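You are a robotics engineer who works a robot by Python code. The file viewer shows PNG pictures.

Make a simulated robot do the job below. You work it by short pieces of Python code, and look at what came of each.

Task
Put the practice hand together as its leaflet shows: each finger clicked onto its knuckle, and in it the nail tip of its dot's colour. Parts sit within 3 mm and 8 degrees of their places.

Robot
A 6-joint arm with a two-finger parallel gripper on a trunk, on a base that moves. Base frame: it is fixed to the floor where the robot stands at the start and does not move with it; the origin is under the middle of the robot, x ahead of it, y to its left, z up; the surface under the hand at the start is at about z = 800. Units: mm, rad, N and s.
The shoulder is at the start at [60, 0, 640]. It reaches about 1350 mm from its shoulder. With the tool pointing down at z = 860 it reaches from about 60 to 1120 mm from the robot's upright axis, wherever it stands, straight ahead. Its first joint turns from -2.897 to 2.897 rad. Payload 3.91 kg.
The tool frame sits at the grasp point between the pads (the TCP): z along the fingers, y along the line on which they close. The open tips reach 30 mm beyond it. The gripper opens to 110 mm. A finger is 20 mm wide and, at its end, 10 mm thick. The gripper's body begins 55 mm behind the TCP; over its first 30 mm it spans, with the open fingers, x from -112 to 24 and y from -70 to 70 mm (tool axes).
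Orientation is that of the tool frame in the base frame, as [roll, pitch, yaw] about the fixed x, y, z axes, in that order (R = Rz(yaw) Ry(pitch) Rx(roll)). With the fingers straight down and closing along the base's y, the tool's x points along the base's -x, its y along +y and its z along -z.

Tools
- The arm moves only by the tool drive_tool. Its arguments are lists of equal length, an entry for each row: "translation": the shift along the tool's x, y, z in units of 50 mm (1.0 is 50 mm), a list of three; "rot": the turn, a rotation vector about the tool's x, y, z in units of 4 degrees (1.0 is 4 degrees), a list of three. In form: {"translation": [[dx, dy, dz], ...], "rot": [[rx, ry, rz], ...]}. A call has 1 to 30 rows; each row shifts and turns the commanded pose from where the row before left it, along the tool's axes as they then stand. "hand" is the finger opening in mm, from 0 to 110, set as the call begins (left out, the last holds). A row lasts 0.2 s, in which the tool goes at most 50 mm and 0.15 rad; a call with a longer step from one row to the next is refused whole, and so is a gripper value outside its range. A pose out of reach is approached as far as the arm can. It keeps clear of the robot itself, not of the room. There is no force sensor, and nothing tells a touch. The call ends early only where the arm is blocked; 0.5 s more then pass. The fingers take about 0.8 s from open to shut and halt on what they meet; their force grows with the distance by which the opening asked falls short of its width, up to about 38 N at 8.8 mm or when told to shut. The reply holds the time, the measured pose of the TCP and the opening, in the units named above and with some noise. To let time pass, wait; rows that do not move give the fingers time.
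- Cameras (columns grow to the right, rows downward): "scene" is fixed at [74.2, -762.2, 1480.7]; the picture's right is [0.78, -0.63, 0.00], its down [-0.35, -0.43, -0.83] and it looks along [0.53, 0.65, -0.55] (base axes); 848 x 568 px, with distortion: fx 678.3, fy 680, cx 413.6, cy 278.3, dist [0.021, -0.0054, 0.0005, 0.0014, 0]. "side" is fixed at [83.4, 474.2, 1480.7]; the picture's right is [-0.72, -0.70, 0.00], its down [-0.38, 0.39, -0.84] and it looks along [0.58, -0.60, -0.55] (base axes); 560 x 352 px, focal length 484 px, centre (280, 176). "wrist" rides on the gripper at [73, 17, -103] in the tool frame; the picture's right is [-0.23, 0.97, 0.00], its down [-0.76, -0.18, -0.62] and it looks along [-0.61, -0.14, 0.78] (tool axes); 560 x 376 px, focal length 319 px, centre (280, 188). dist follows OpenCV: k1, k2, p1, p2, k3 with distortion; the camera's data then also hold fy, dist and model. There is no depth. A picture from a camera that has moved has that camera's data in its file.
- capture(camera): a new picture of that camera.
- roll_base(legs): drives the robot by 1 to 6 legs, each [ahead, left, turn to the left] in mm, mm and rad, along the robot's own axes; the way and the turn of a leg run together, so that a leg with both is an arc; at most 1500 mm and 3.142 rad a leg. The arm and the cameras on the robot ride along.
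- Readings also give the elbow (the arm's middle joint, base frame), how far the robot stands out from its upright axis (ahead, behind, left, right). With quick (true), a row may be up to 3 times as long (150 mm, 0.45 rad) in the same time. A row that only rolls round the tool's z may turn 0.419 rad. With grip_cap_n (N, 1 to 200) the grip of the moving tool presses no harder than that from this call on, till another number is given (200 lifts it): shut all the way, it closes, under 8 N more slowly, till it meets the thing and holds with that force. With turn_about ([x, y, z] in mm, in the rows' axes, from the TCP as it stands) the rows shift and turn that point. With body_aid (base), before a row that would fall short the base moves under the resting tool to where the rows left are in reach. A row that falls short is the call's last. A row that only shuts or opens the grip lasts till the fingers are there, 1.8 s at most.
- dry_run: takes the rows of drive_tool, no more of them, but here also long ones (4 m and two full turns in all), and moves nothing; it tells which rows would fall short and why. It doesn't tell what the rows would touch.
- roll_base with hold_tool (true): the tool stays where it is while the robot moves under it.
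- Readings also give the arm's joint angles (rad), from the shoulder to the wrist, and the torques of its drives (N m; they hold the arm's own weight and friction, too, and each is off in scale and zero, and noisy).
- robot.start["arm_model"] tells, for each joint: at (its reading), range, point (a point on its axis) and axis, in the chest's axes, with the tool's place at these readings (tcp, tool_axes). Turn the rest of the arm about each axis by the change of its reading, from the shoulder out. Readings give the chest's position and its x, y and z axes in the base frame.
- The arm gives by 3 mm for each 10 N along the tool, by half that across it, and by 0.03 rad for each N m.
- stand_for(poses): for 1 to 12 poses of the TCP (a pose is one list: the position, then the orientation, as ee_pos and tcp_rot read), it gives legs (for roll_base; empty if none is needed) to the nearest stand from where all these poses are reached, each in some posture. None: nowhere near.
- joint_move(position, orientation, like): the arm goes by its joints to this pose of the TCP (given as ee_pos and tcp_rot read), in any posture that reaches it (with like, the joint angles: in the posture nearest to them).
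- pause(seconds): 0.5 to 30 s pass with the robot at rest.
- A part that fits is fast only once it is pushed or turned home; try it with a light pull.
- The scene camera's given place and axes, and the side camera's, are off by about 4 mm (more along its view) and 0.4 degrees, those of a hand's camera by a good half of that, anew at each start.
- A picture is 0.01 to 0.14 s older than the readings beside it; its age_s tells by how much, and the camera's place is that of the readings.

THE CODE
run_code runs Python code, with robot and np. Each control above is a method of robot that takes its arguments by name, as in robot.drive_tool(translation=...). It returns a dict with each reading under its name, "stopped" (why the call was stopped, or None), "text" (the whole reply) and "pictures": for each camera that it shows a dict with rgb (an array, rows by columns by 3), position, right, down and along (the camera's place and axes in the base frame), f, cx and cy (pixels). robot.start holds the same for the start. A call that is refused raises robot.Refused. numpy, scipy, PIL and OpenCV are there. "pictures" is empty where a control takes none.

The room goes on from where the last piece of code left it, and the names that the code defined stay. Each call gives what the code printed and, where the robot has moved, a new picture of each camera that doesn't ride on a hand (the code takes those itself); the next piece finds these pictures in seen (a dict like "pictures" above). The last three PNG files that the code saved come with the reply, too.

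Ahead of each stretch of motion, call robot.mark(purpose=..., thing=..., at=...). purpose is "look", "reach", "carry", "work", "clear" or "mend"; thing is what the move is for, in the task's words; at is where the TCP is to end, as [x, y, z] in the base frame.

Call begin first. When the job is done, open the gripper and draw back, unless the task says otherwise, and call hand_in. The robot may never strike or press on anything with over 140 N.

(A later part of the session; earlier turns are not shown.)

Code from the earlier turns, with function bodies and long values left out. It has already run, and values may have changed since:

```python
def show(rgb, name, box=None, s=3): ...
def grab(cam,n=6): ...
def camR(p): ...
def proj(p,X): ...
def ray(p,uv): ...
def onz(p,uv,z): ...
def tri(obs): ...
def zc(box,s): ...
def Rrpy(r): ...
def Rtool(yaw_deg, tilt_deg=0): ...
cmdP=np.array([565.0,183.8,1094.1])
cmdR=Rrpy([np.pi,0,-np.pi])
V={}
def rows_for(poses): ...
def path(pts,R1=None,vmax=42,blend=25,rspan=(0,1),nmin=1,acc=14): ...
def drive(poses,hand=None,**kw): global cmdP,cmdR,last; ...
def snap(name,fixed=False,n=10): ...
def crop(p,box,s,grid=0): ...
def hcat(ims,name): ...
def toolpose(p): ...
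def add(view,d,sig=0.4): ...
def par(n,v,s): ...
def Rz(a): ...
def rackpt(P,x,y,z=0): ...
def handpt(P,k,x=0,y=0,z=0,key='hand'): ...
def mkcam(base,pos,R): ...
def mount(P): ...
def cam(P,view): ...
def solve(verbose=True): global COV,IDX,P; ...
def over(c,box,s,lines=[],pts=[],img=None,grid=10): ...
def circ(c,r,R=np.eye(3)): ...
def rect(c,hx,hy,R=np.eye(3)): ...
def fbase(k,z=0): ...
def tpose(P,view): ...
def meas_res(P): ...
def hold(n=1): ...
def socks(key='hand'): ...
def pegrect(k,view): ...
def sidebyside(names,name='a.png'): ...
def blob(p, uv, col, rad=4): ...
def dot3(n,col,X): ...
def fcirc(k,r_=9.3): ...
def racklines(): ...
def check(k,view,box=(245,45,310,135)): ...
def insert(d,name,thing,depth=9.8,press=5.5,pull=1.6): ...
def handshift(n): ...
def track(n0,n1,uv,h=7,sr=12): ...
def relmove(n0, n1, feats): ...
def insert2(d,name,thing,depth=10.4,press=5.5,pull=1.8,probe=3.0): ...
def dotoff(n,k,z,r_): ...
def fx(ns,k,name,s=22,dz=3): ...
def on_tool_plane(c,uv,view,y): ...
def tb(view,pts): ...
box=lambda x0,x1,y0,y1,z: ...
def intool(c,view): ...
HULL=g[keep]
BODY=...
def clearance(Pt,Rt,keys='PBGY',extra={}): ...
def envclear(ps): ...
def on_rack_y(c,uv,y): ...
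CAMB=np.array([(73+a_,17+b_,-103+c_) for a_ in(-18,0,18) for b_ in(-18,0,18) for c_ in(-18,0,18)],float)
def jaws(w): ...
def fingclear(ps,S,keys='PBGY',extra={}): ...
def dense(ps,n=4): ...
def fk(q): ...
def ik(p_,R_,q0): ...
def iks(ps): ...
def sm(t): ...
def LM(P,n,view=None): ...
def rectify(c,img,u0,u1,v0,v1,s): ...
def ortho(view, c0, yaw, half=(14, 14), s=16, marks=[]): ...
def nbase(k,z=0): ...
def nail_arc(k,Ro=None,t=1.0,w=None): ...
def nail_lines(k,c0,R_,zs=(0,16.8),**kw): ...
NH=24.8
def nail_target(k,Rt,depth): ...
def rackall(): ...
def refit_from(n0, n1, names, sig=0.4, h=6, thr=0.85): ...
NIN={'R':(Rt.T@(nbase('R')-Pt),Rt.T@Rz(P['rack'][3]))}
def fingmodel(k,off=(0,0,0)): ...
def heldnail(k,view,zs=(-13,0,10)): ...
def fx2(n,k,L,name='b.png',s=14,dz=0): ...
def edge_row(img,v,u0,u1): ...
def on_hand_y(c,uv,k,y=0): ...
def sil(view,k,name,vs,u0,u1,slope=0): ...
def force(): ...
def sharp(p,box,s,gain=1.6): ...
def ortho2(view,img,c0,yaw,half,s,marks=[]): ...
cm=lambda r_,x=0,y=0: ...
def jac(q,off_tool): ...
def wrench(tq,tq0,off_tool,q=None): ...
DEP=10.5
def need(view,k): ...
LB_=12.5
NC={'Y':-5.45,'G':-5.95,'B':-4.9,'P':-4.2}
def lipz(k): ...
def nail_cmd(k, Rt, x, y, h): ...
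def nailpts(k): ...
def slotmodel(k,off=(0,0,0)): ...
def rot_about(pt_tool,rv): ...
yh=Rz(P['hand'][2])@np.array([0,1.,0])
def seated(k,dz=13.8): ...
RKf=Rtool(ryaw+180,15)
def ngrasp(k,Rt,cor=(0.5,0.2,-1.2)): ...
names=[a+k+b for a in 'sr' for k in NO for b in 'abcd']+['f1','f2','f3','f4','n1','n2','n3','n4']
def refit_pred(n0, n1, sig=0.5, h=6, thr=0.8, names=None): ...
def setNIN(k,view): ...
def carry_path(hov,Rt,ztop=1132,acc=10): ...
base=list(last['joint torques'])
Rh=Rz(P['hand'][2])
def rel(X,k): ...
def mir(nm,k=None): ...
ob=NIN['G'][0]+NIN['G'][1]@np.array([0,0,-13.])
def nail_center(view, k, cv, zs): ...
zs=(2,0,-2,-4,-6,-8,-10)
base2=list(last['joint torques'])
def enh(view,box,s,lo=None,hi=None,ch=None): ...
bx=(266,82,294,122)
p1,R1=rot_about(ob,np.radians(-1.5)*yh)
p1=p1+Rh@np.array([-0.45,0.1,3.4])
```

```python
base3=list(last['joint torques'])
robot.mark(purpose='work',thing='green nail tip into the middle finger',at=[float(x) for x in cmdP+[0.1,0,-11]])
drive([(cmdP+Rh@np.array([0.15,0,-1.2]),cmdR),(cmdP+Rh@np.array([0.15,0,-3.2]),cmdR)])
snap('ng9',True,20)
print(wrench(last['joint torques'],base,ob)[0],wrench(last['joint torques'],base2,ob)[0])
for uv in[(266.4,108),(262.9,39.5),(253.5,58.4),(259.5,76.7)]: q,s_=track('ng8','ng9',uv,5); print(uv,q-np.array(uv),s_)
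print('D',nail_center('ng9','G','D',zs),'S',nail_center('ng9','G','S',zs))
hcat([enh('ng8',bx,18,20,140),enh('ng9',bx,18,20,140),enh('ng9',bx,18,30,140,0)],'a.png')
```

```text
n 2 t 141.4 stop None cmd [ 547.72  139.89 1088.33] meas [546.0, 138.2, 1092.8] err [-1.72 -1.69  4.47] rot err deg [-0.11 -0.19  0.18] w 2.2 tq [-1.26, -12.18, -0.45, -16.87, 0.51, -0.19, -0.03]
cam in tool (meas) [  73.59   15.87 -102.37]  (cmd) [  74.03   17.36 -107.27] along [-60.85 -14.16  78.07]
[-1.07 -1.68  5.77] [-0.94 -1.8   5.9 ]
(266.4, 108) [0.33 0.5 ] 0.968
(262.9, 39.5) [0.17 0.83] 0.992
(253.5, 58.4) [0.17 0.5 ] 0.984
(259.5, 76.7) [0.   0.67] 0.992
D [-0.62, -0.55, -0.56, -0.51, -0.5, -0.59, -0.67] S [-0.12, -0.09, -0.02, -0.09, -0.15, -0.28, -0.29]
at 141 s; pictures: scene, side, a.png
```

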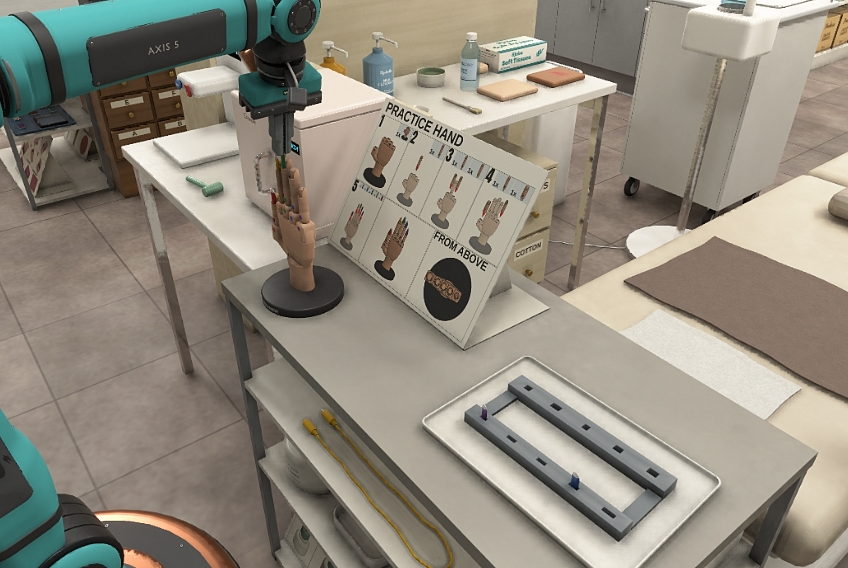

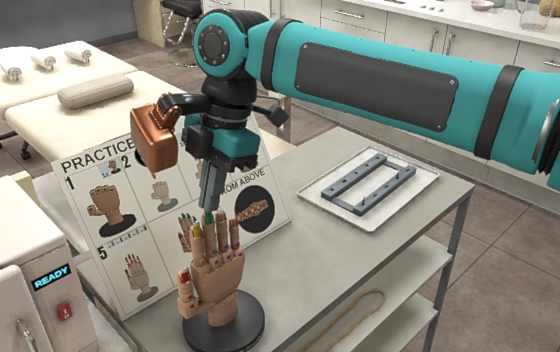

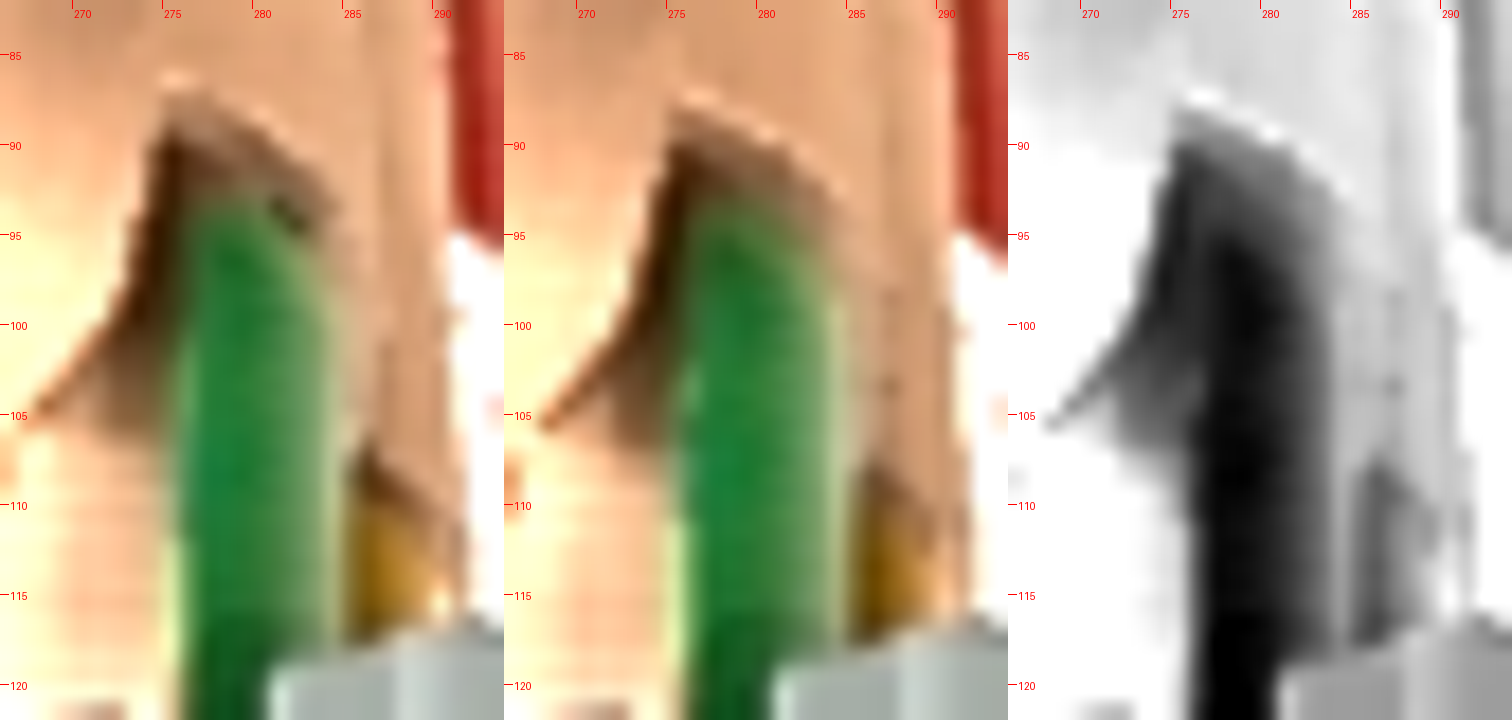

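```python
def model_edges(k,view,rows):
    Pt,Rt=tpose(P,view); o_,Rn=NIN[k]; A,_=nail_arc(k); c_=cam(P,view)
    X=np.concatenate([Pt+Rt@o_+(A+[0,0,z])@(Rt@Rn).T for z in np.arange(-13,12,0.1)]); uv=proj(c_,X)
    return np.array([(uv[np.abs(uv[:,1]-(v+.5))<0.3,0].min(),uv[np.abs(uv[:,1]-(v+.5))<0.3,0].max()) for v in rows])
rows=np.arange(100,118,2)
print(model_edges('G','ng5',rows).T)
for vw in('ng4','ng5','ng6b','ng7','ng8','ng9'):
    I=V[vw]['rgb'].astype(float); me=model_edges('G',vw,rows); cen=[];dk=[]
    for v,m_ in zip(rows,me):
        f=(I[v:v+2,270:290,1]-I[v:v+2,270:290,0]).mean(0); w=np.clip(f+5,0,25); cen.append((w*(np.arange(270,290)+.5)).sum()/w.sum()-m_.mean())
        r_=I[v:v+2,277:286,0].mean(0); j=np.argmax((r_>60)&(np.arange(9)>1)); dk.append(277+j-.5+(60-r_[j-1])/(r_[j]-r_[j-1])-m_[1])
    print(vw,np.round(cen,2),np.round(dk,2))
hcat([enh(v,(268,88,292,140),12,10,150) for v in('ng3','ng4','ng5','ng7','ng9')],'a.png')
hcat([crop(V[v+'_s'],(274,148,294,174),18,5) for v in('ng5','ng7','ng8','ng9')],'b.png')
```

```text
[[274.02 274.15 274.28 274.42 274.55 274.68 274.81 274.94 275.08]
 [282.37 283.13 283.32 283.5  283.68 283.86 284.05 284.23 284.42]]
ng4 [ 0.68  0.23  0.07 -0.04 -0.02  0.17  0.04 -0.09 -0.05] [-1.24 -2.02 -2.14 -2.23 -2.15 -2.31 -2.59 -2.69 -2.42]
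ng5 [ 0.89  0.44  0.3   0.09 -0.1  -0.15 -0.28 -0.42 -0.37] [-1.43 -2.29 -2.39 -2.46 -2.52 -2.61 -2.85 -2.96 -2.6 ]
ng6b [ 1.09  0.69  0.41  0.19  0.15  0.03 -0.14 -0.23 -0.23] [-1.17 -1.97 -2.24 -2.32 -2.36 -2.51 -2.67 -2.8  -2.47]
ng7 [1.4  0.9  0.73 0.72 0.68 0.47 0.3  0.22 0.1 ] [-0.47 -1.32 -1.52 -1.64 -1.82 -2.04 -2.05 -2.13 -1.96]
ng8 [1.65 1.19 1.07 0.91 0.77 0.62 0.44 0.26 0.08] [-0.26 -1.15 -1.22 -1.35 -1.56 -1.82 -1.9  -2.17 -1.92]
ng9 [1.67 1.24 1.05 0.91 0.8  0.66 0.43 0.24 0.05] [-0.27 -1.13 -1.19 -1.33 -1.52 -1.82 -1.95 -2.15 -1.92]
at 141 s; pictures: a.png, b.png
```

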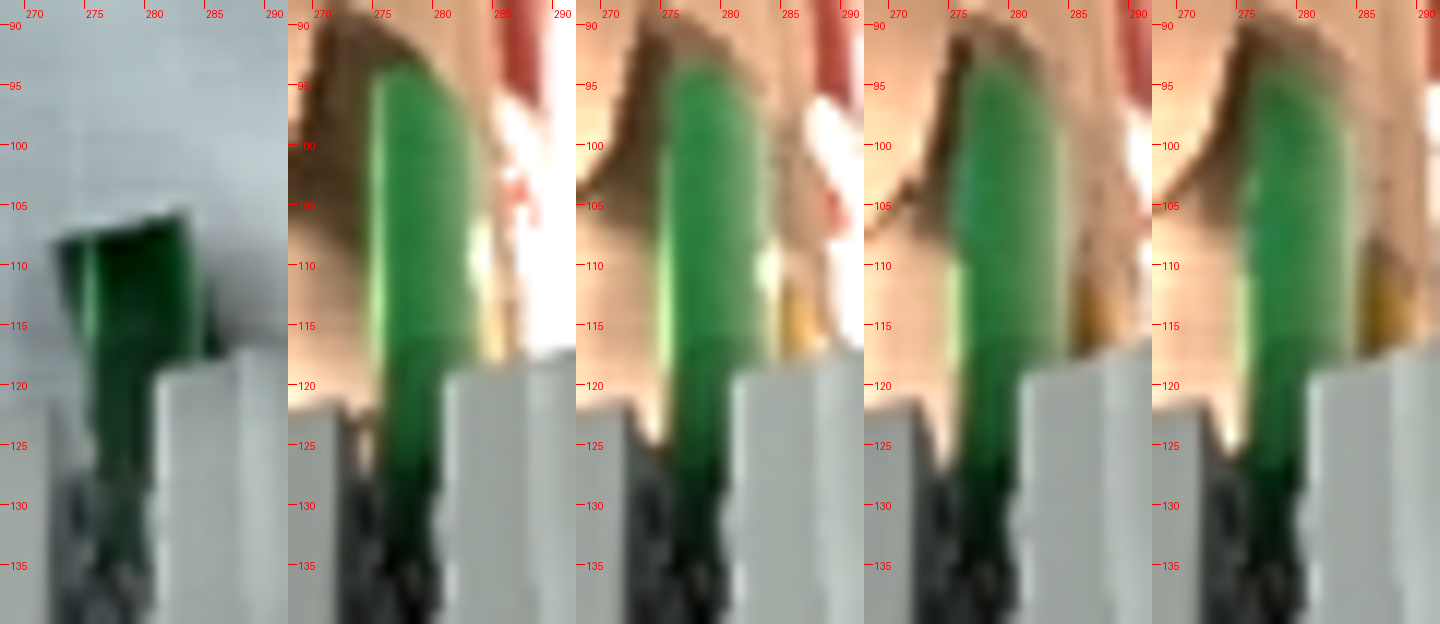

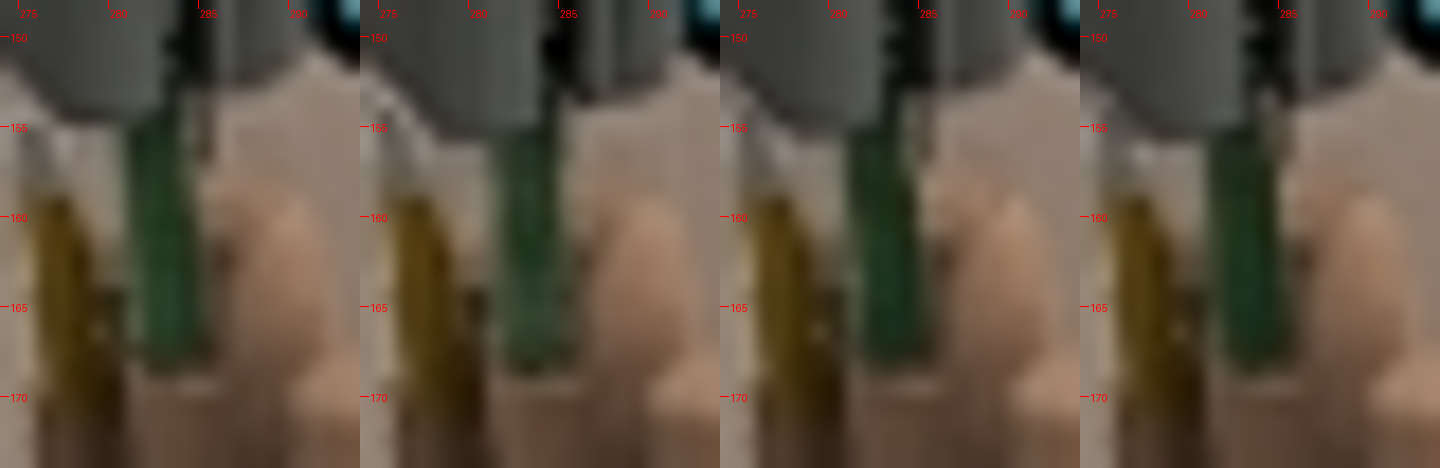

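```python
p1,R1=rot_about(ob,np.radians(-3.0)*yh)
p1=p1+Rh@np.array([0.35,-0.35,3.4]); print(p1-cmdP)
robot.mark(purpose='mend',thing='green nail tip resting on the lip',at=[float(x) for x in p1])
pm,Rm_=rot_about(ob,np.radians(-1.2)*yh)
drive([(pm+[0,-0.15,3.0],Rm_),(p1,R1)])
snap('ng10',True,20)
print(wrench(last['joint torques'],base,ob)[0],wrench(last['joint torques'],base2,ob)[0])
for uv in[(266.7,108.5),(275.3,90),(263.1,40.3),(253.7,59),(259.5,77.4)]: q,s_=track('ng9','ng10',uv,5); print(uv,q-np.array(uv),s_)
print('D',nail_center('ng10','G','D',zs),'S',nail_center('ng10','G','S',zs))
hcat([enh('ng8',bx,18,20,140),enh('ng10',bx,18,20,140),enh('ng10',bx,18,30,140,0)],'a.png')
```

```text
[-2.59 -0.22  3.27]
n 2 t 142.1 stop None cmd [ 545.13  139.66 1091.59] meas [544.1, 137.7, 1094.2] err [-1.03 -1.96  2.61] rot err deg [0.06 0.2  0.23] w 2.2 tq [-0.24, -13.85, -0.43, -19.7, 0.4, -0.07, -0.03]
cam in tool (meas) [  73.17   17.94 -102.91]  (cmd) [  74.59   18.   -105.99] along [-60.71 -14.4   78.16]
[-0.85 -0.06  1.32] [-0.74 -0.18  1.47]
(266.7, 108.5) [-0.83 -0.33] 0.962
(275.3, 90) [-0.17 -0.33] 0.968
(263.1, 40.3) [ 0.83 -0.17] 0.984
(253.7, 59) [0. 0.] 0.991
(259.5, 77.4) [-0.17 -0.5 ] 0.99
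D [0.0, 0.01, 0.09, 0.08, -0.05, -0.17, -0.26] S [-0.39, -0.46, -0.11, -0.11, -0.13, -0.24, -0.33]
at 142 s; pictures: scene, side, a.png
```

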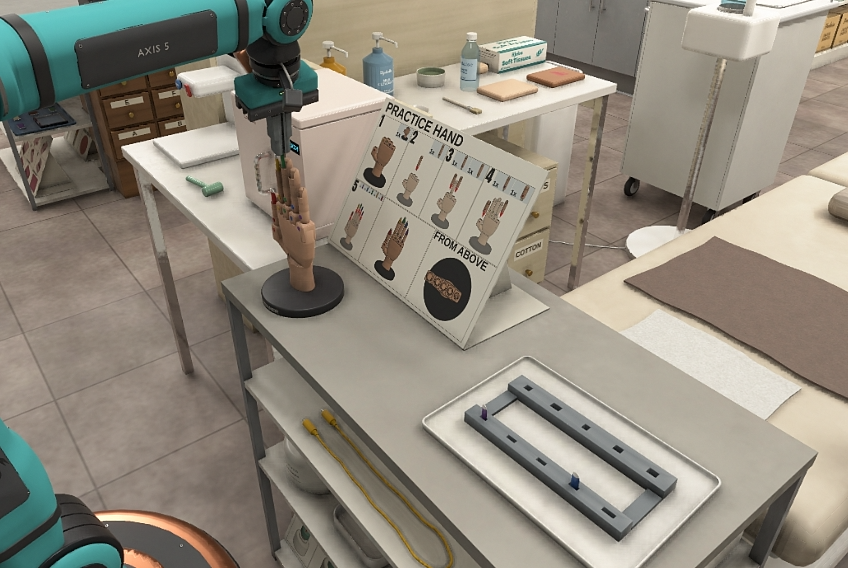

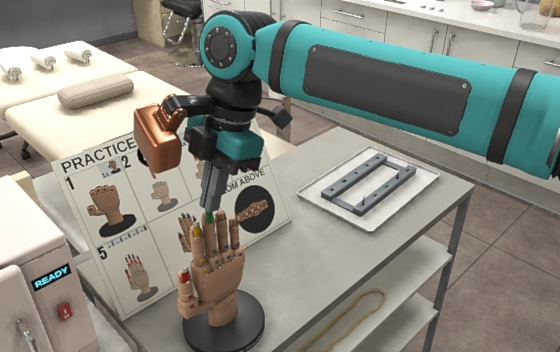

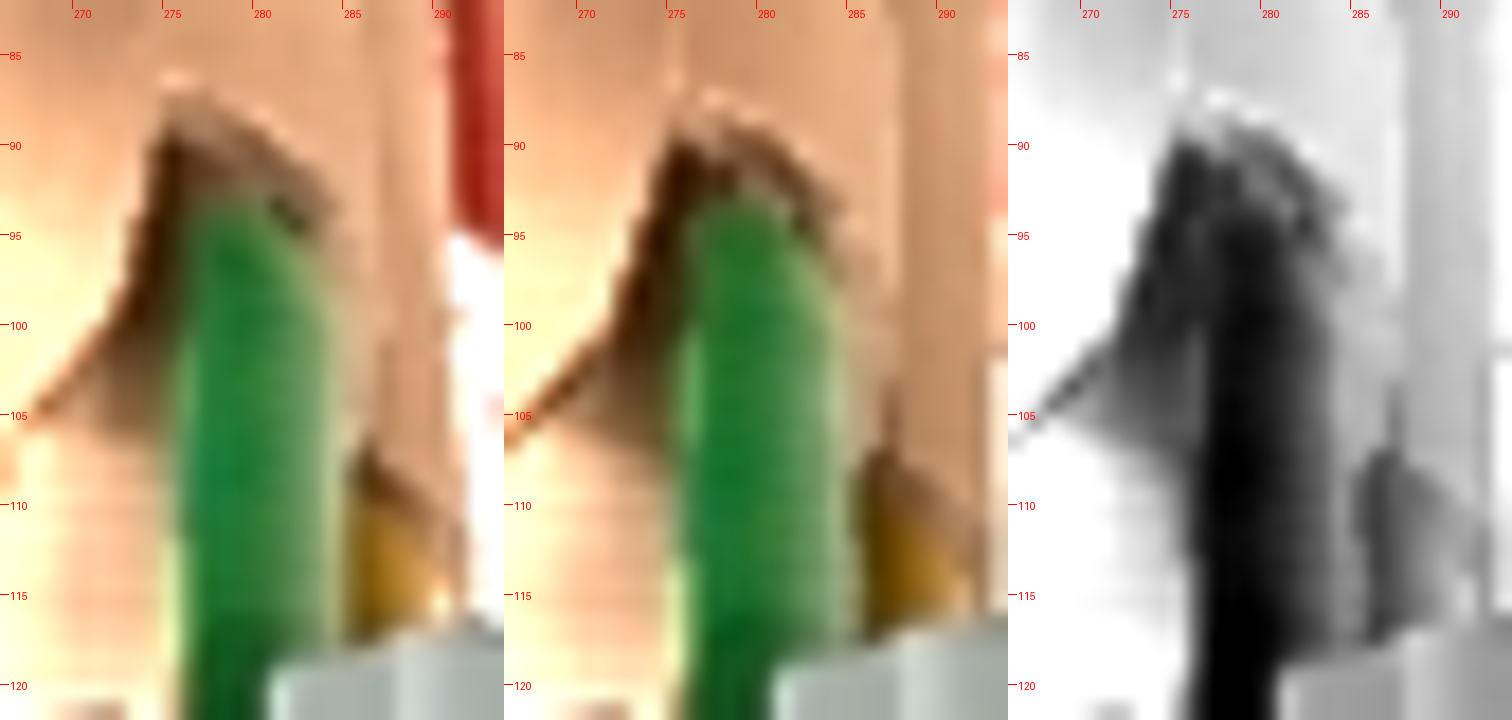

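```python
base3=list(last['joint torques'])
drive([(cmdP+Rh@np.array([0.6,0,-0.1]),cmdR)])
snap('ng11',True,20)
print(wrench(last['joint torques'],base3,ob)[0])
for uv in[(265.9,108.2),(275.3,90),(263.9,40.1),(253.7,59),(259.3,77)]: q,s_=track('ng10','ng11',uv,5); print(uv,q-np.array(uv),s_)
print('nail',track('ng10','ng11',(280,101),4),track('ng10','ng11',(280,112),4))
print('D',nail_center('ng11','G','D',zs),'S',nail_center('ng11','G','S',zs))
hcat([enh('ng10',bx,18,20,140),enh('ng11',bx,18,20,140),enh('ng11',bx,18,30,140,0)],'a.png')
```

```text
n 1 t 142.4 stop None cmd [ 545.72  139.63 1091.49] meas [544.5, 137.8, 1094.0] err [-1.22 -1.83  2.51] rot err deg [0.06 0.2  0.23] w 2.2 tq [0.0, -14.35, -0.14, -20.27, 0.4, -0.04, 0.01]
cam in tool (meas) [  73.17   18.04 -102.91]  (cmd) [  74.5    18.31 -105.89] along [-60.68 -14.4   78.17]
[ 0.17  0.3  -0.99]
(265.9, 108.2) [0.83 0.17] 0.974
(275.3, 90) [0.5  0.33] 0.978
(263.9, 40.1) [0.83 0.17] 0.993
(253.7, 59) [1. 0.] 0.976
(259.3, 77) [1. 0.] 0.968
nail (array([279.83, 101.17]), 0.985) (array([280.  , 111.67]), 0.977)
D [-0.11, -0.14, -0.08, -0.1, -0.25, -0.4, -0.58] S [-0.22, -0.05, 0.23, 0.11, 0.01, -0.1, -0.03]
at 142 s; pictures: scene, side, a.png
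```

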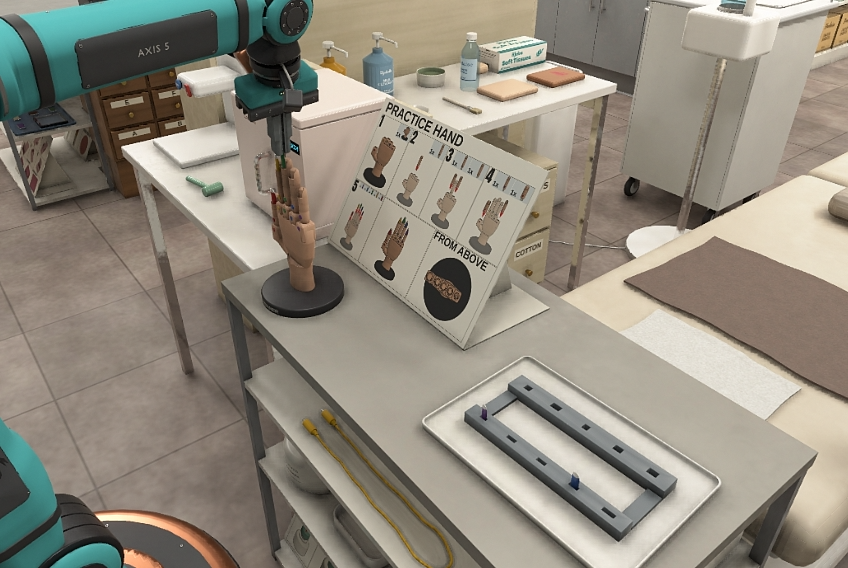

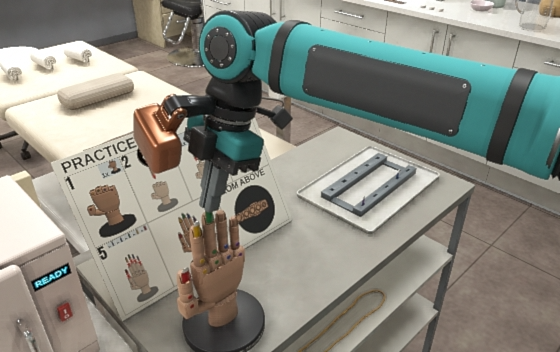

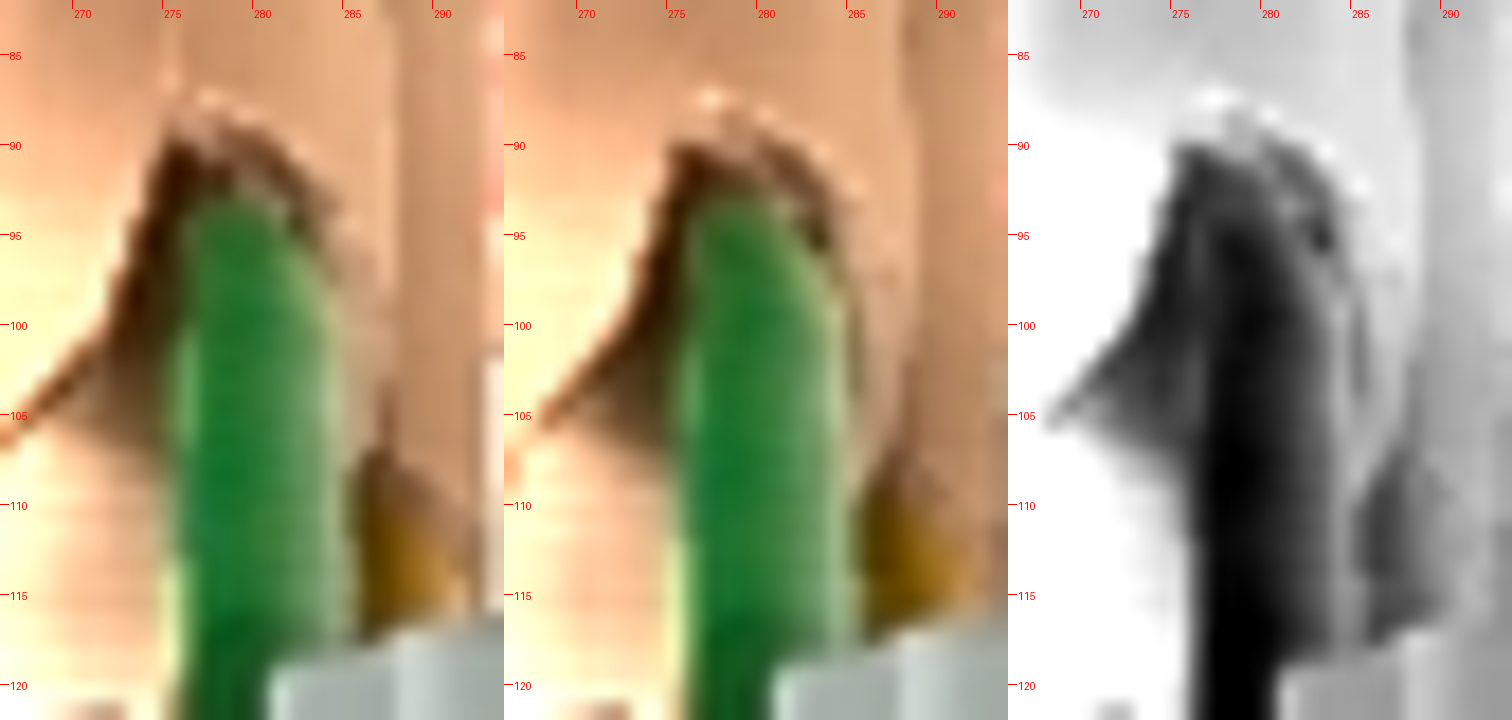

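```python
base3=list(last['joint torques'])
robot.mark(purpose='work',thing='green nail tip into the middle finger',at=[float(x) for x in cmdP+[0.1,0,-11]])
drive([(cmdP+Rh@np.array([0.05,-0.05,-1.2]),cmdR),(cmdP+Rh@np.array([0.05,-0.1,-3.3]),cmdR)])
snap('ng12',True,20)
print(wrench(last['joint torques'],base3,ob)[0])
for uv in[(266.7,108.3),(264.7,40.3),(254.7,59),(260.3,77)]: q,s_=track('ng11','ng12',uv,5); print(uv,q-np.array(uv),s_)
print('D',nail_center('ng12','G','D',zs),'S',nail_center('ng12','G','S',zs))
hcat([enh('ng11',bx,18,20,140),enh('ng12',bx,18,20,140),enh('ng12',bx,18,30,140,0)],'a.png')
```

```text
n 2 t 143.2 stop None cmd [ 545.77  139.53 1088.19] meas [544.5, 136.9, 1091.0] err [-1.27 -2.63  2.81] rot err deg [0.07 0.31 0.2 ] w 2.2 tq [0.95, -13.97, -0.43, -19.66, 0.37, -0.33, -0.1]
cam in tool (meas) [  72.08   17.53 -103.46]  (cmd) [  74.08   17.67 -106.97] along [-60.68 -14.4   78.17]
[-1.12  0.06  0.77]
(266.7, 108.3) [0.   4.67] 0.954
(264.7, 40.3) [0.33 3.83] 0.975
(254.7, 59) [0.  4.5] 0.98
(260.3, 77) [0.17 4.33] 0.982
D [0.01, 0.05, 0.07, 0.07, -0.02, -0.1, -0.23] S [0.11, 0.22, 0.3, 0.23, 0.22, 0.22, 0.23]
at 143 s; pictures: scene, side, a.png
```

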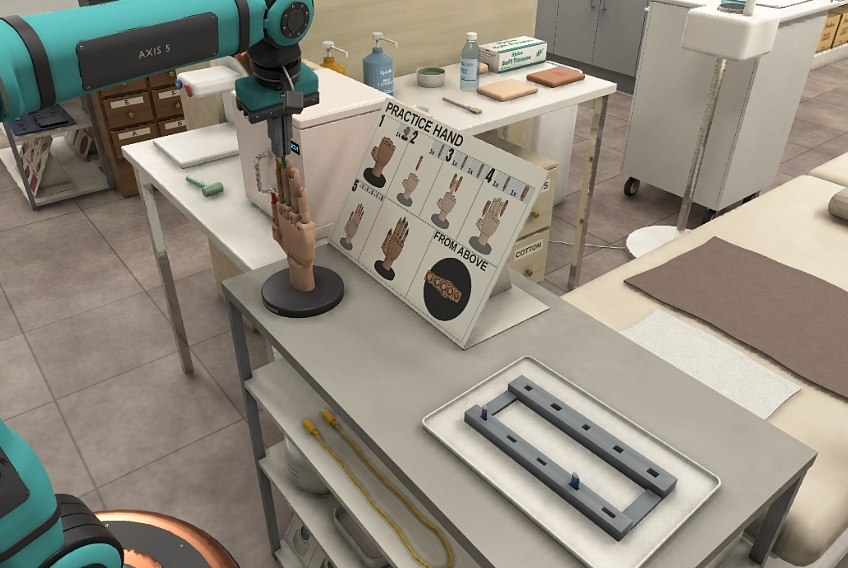

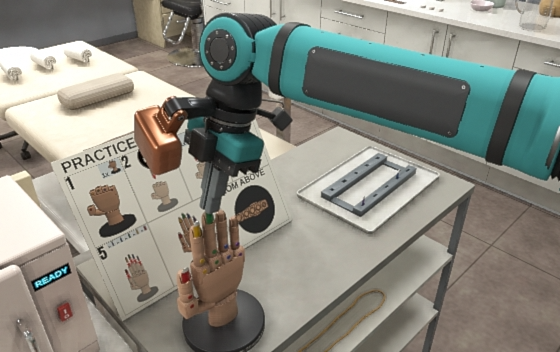

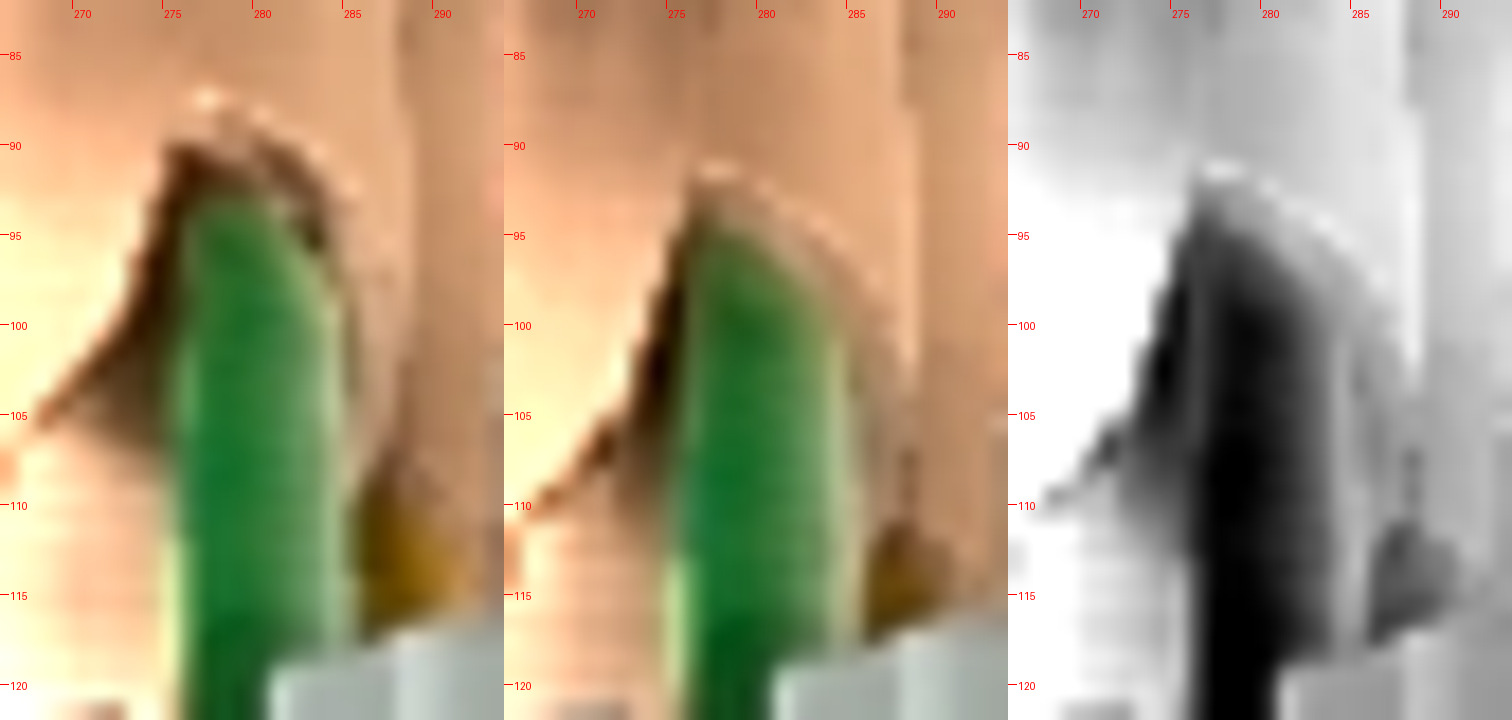

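```python
drive([(cmdP+Rh@np.array([-0.1,0,-3.6]),cmdR),(cmdP+Rh@np.array([-0.1,0.05,-6.8]),cmdR),(cmdP+Rh@np.array([-0.1,0.05,-8.7]),cmdR)])
snap('ng13',True,20)
print(wrench(last['joint torques'],base3,ob)[0])
for uv in[(266.7,113),(265,44.1),(254.7,63.5),(260.5,81.3)]: q,s_=track('ng12','ng13',uv,5,14); print(uv,q-np.array(uv),s_)
handshift('ng13')
hcat([enh('ng12',bx,18,20,140),enh('ng13',bx,18,20,140)],'a.png')
fx2('ng13','G',heldnail('G','ng13')+slotmodel('G'),'b.png',14,-3)
```

```text
n 3 t 144.0 stop None cmd [ 545.67  139.59 1079.49] meas [544.9, 137.3, 1081.9] err [-0.77 -2.29  2.41] rot err deg [0.07 0.31 0.2 ] w 2.2 tq [0.61, -12.17, -0.44, -18.39, 0.14, -0.24, -0.07]
cam in tool (meas) [  71.91   16.89 -103.99]  (cmd) [  73.66   16.58 -106.98] along [-60.87 -14.22  78.06]
[-1.24  0.17  3.51]
(266.7, 113) [-12.33 -14.  ] 0.898
(265, 44.1) [-0.17  8.  ] 0.994
(254.7, 63.5) [-0.67  9.5 ] 0.962
(260.5, 81.3) [-0.17  9.17] 0.965
P [-0.1   0.07] B [-0.06  0.04] G [-0.3   0.06] Y [-0.18 -0.02] R [-0.2 -0.1]
at 144 s; pictures: scene, side, a.png, b.png
```

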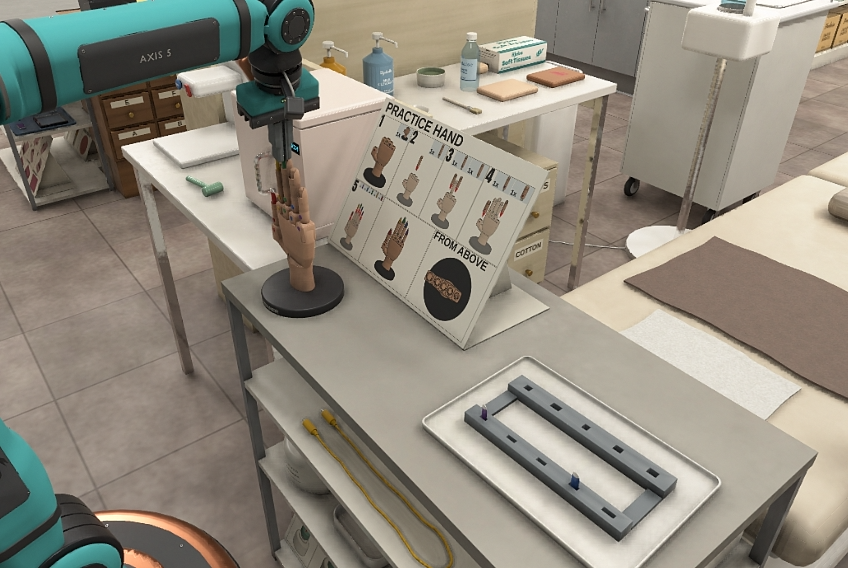

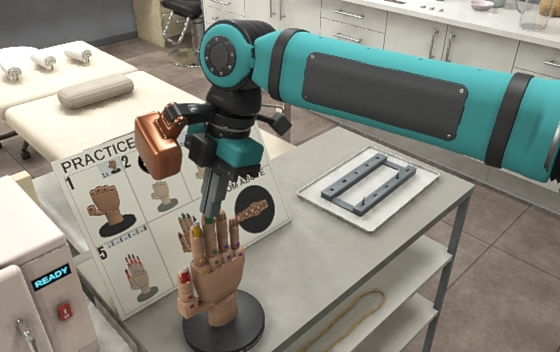

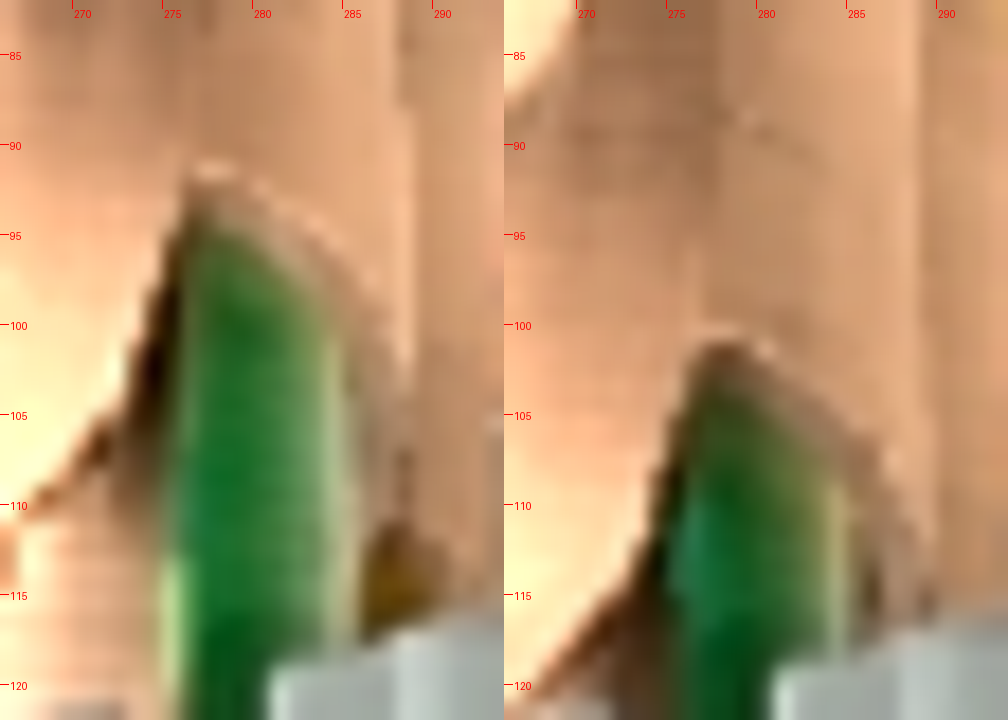

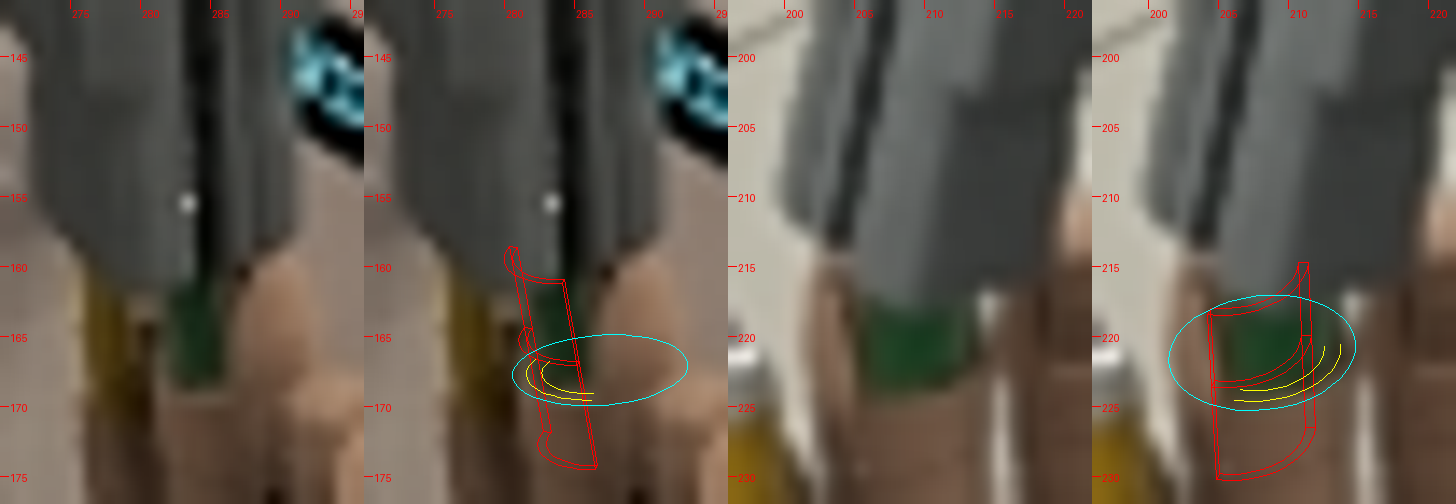

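```python
def release(k,name):
    up=cmdP+[0,-3,36]
    robot.mark(purpose='clear',thing=name,at=[float(x) for x in up])
    p0=cmdP.copy()
    drive([(p0+[0,0,1.4],cmdR),(p0+[0,0,1.7],cmdR),(p0+[0,0,2.0],cmdR),(p0+[0,-0.5,10],cmdR),(p0+[0,-2,26],cmdR),(up,cmdR)],hand=20)
def edge_rel(k,view):
    v=V[view]; X=v['cmdP']+P['off']+v['cmdR']@(NIN[k][0]+NIN[k][1]@np.array([0,0,-LB_])); return Rh.T@(X-handpt(P,k,NC[k],0,lipz(k)))
for v in('ng4','ng5','ng6','ng8','ng10','ng11','ng12','ng13'): print(v,edge_rel('G',v))
for v in('ny4','ny5','ny6','ny7','ny8'): print(v,edge_rel('Y',v))
release('G','green nail tip')
snap('ng14',True); handshift('ng14')
fx2('ng14','G',seated('G')+slotmodel('G'),'b.png',14,2)
hcat([sharp(V['ng14'],(230,0,320,128),7,1.2)],'a.png')
```

```text
ng4 [-2.06 -0.01  5.  ]
ng5 [-0.06  1.99  2.5 ]
ng6 [ 0.89  2.29 -1.1 ]
ng8 [0.53 3.24 2.3 ]
ng10 [1.   2.89 2.5 ]
ng11 [1.6  2.89 2.4 ]
ng12 [ 1.65  2.79 -0.9 ]
ng13 [ 1.55  2.84 -9.6 ]
ny4 [-1.76 -0.61  4.94]
ny5 [-0.2   0.27  2.34]
ny6 [0.42 0.27 2.05]
ny7 [ 0.97  0.3  -1.55]
ny8 [ 0.96  0.5  -8.65]
n 6 t 145.6 stop None cmd [ 545.67  136.59 1115.49] meas [545.0, 133.9, 1118.1] err [-0.67 -2.69  2.61] rot err deg [-0.11  0.04 -0.22] w 20.2 tq [0.32, -14.55, -0.4, -20.05, 0.51, -0.05, -0.05]
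cam in tool (meas) [  71.4    16.72 -102.94]  (cmd) [  73.04   17.35 -106.36] along [-60.82 -14.15  78.11]
P [-0.08  0.06] B [-0.09  0.05] G [-0.31  0.06] Y [-0.16 -0.02] R [-0.18 -0.13]
at 146 s; pictures: scene, side, b.png, a.png
```

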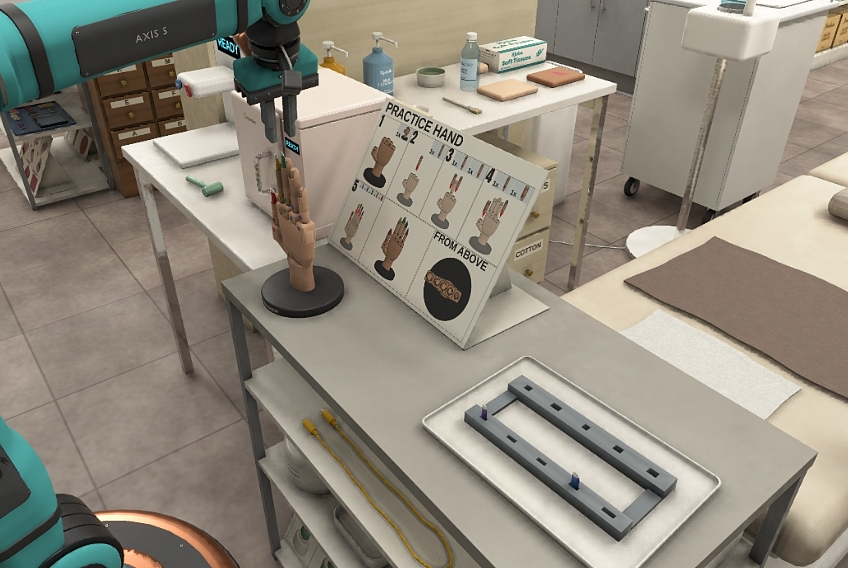

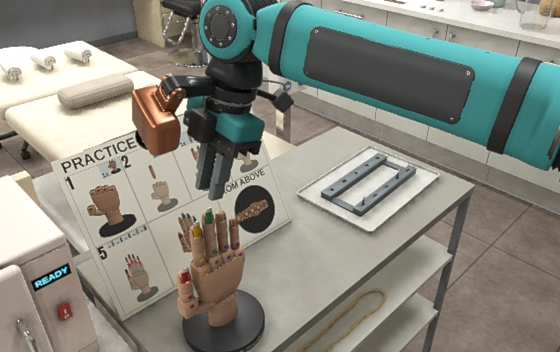

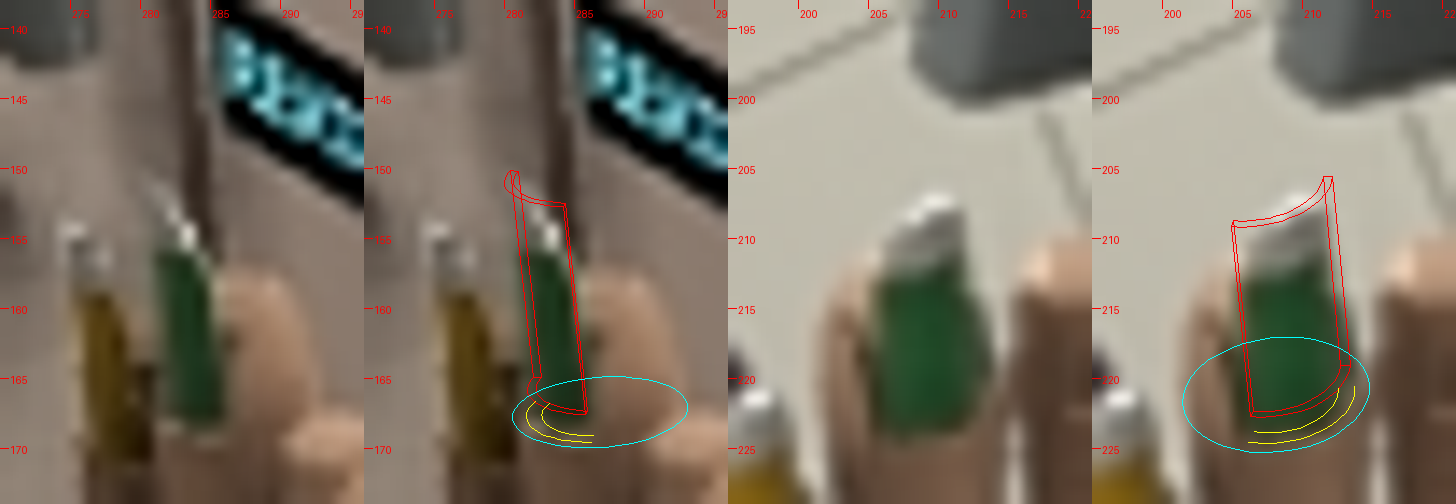

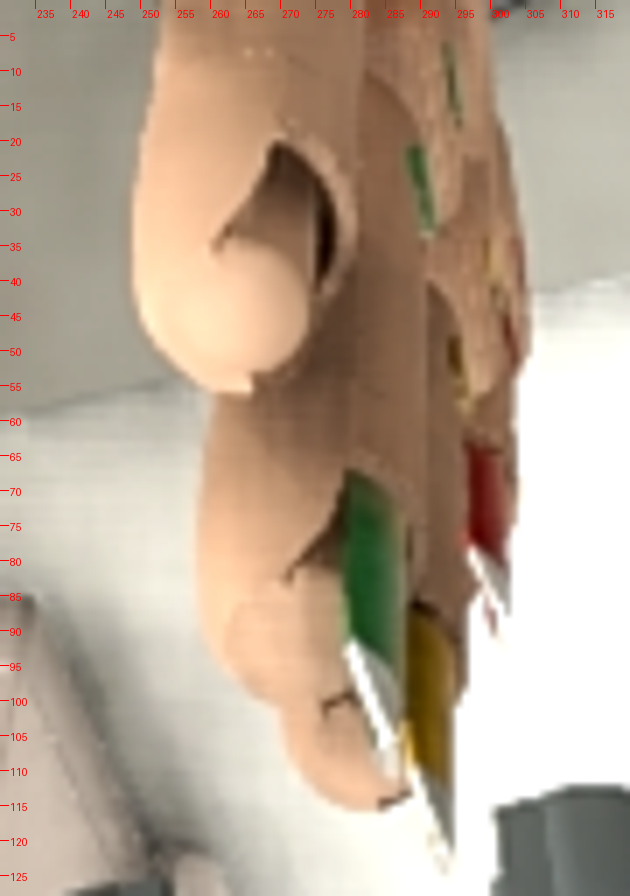

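```python
gofs=np.array([575.2,-357.2,861.5])-nbase('G',NH-DEP); print(gofs)
def reach_nail(k,name):
    gN=nbase(k,NH-DEP)+gofs; pre=gN+[0.3,-0.5,11]
    pts=[[cmdP[0]+1,cmdP[1]-50,max(cmdP[2],1112)],[550,20,1105],[gN[0],gN[1]+8,930],pre]
    ps=path(pts,RKf,vmax=42,blend=[20,50,45],rspan=(0.05,0.8),acc=12)
    print(len(ps),envclear(dense(ps)),fingclear(dense(ps),np.r_[HULL,BODY,CAMB,jaws(20)],'PBGYR',{'Y':14,'R':14,'G':14,'B':14}),[p_.round(0) for p_,_ in ps[-5:]])
    return gN,ps
gN,ps=reach_nail('B','blue nail tip')
robot.mark(purpose='reach',thing='blue nail tip',at=[float(x) for x in gN])
drive(ps,hand=20)
snap('nb1',True)
c=cam(P,'nb1')
for nm in names:
    try:
        u=proj(c,LM(P,nm))[0]
        if 0<u[0]<560 and 0<u[1]<260: print(nm,u,end='; ')
    except Exception as e: pass
hcat([over(c,(0,0,380,260),3,rackall(),img=V['nb1'],grid=20)],'a.png')
```

```text
[ 0.12 -6.08 25.76]
20 {'leaflet': (153.2, 42, 7), 'cabinet': (158.7, 0, 5)} (23.3, 'G', 0) [array([ 575., -405.,  946.]), array([ 577., -438.,  925.]), array([ 578., -453.,  899.]), array([ 578., -457.,  880.]), array([ 578., -458.,  872.])]
n 20 t 150.8 stop None cmd [ 577.97 -457.77  872.5 ] meas [577.5, -458.2, 874.3] err [-0.47 -0.43  1.8 ] rot err deg [0.01 0.2  0.19] w 20.2 tq [-0.35, -40.17, -0.44, -18.87, 0.37, 0.43, -0.01]
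cam in tool (meas) [  72.84   16.69 -103.96]  (cmd) [  72.84   16.57 -105.86] along [-60.53 -14.28  78.3 ]
sPa [318.85 238.66]; sPb [313.26 239.55]; sPc [311.57 234.03]; sPd [317.32 233.1 ]; sGa [311.22 210.93]; sGb [304.81 212.03]; sGc [301.8  202.21]; sGd [308.5  201.03]; sYa [300.32 171.28]; sYb [292.75 172.72]; sYc [288.72 159.61]; sYd [296.69 158.05]; sBa [284.51 113.76]; sBb [275.26 115.77]; sBc [269.17  95.91]; sBd [278.99  93.68]; sRa [260.42  26.16]; sRb [248.69  29.2 ]; rPa [175.53 192.95]; rPb [163.28 195.29]; rPc [156.43 187.75]; rPd [169.05 185.29]; rGa [71.98 70.73]; rGb [54.24 75.38]; rGc [30.39 49.16]; rGd [49.25 43.9 ]; rYa [135.   145.09]; rYb [120.5  148.25]; rYc [107.44 133.9 ]; rYd [122.61 130.47]; rBa [226.4  253.16]; rBb [217.35 254.59]; rBc [213.17 249.99]; rBd [222.45 248.5 ]; f1 [243.09 259.77]; n1 [330.84 246.26]; n2 [306.65 249.99];
at 151 s; pictures: scene, side, a.png
```

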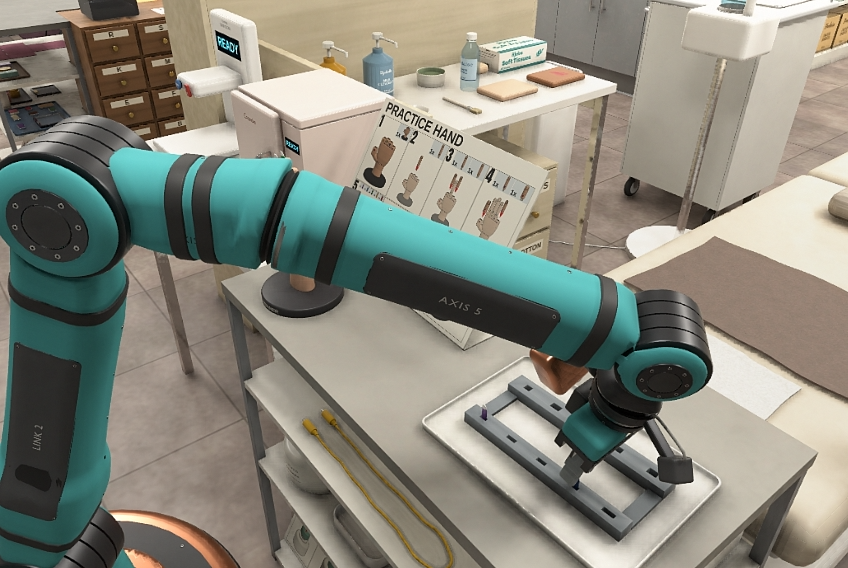

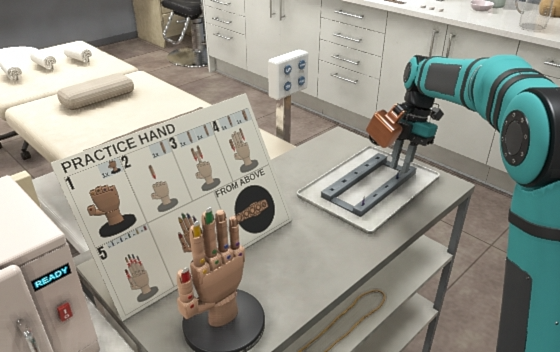

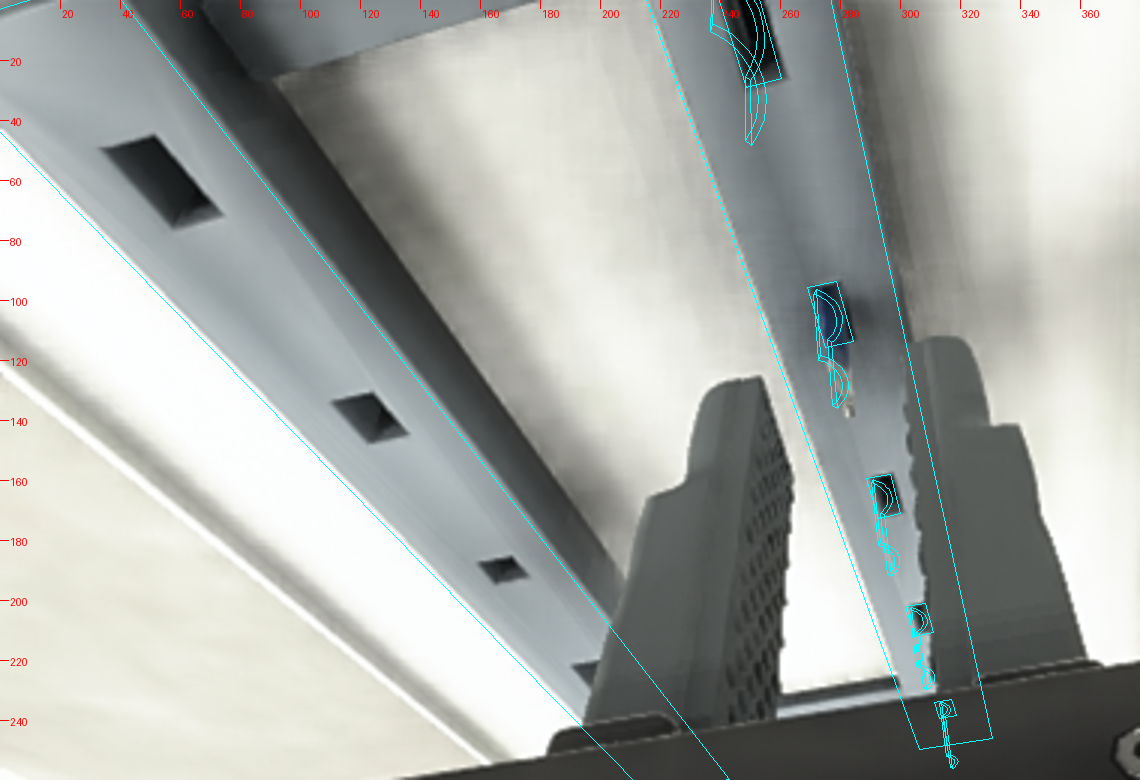

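```python
hcat([sharp(V['nb1'],(28,38,80,82),10,1.1),sharp(V['nb1'],(104,124,142,154),12,1.1),sharp(V['nb1'],(154,180,182,200),14,1.1)],'a.png')
hcat([sharp(V['nb1'],(240,8,272,36),14,1.1),sharp(V['nb1'],(264,88,294,146),14,1.3),sharp(V['nb1'],(284,152,308,180),14,1.1)],'b.png')
```

```text
at 151 s; pictures: a.png, b.png
```

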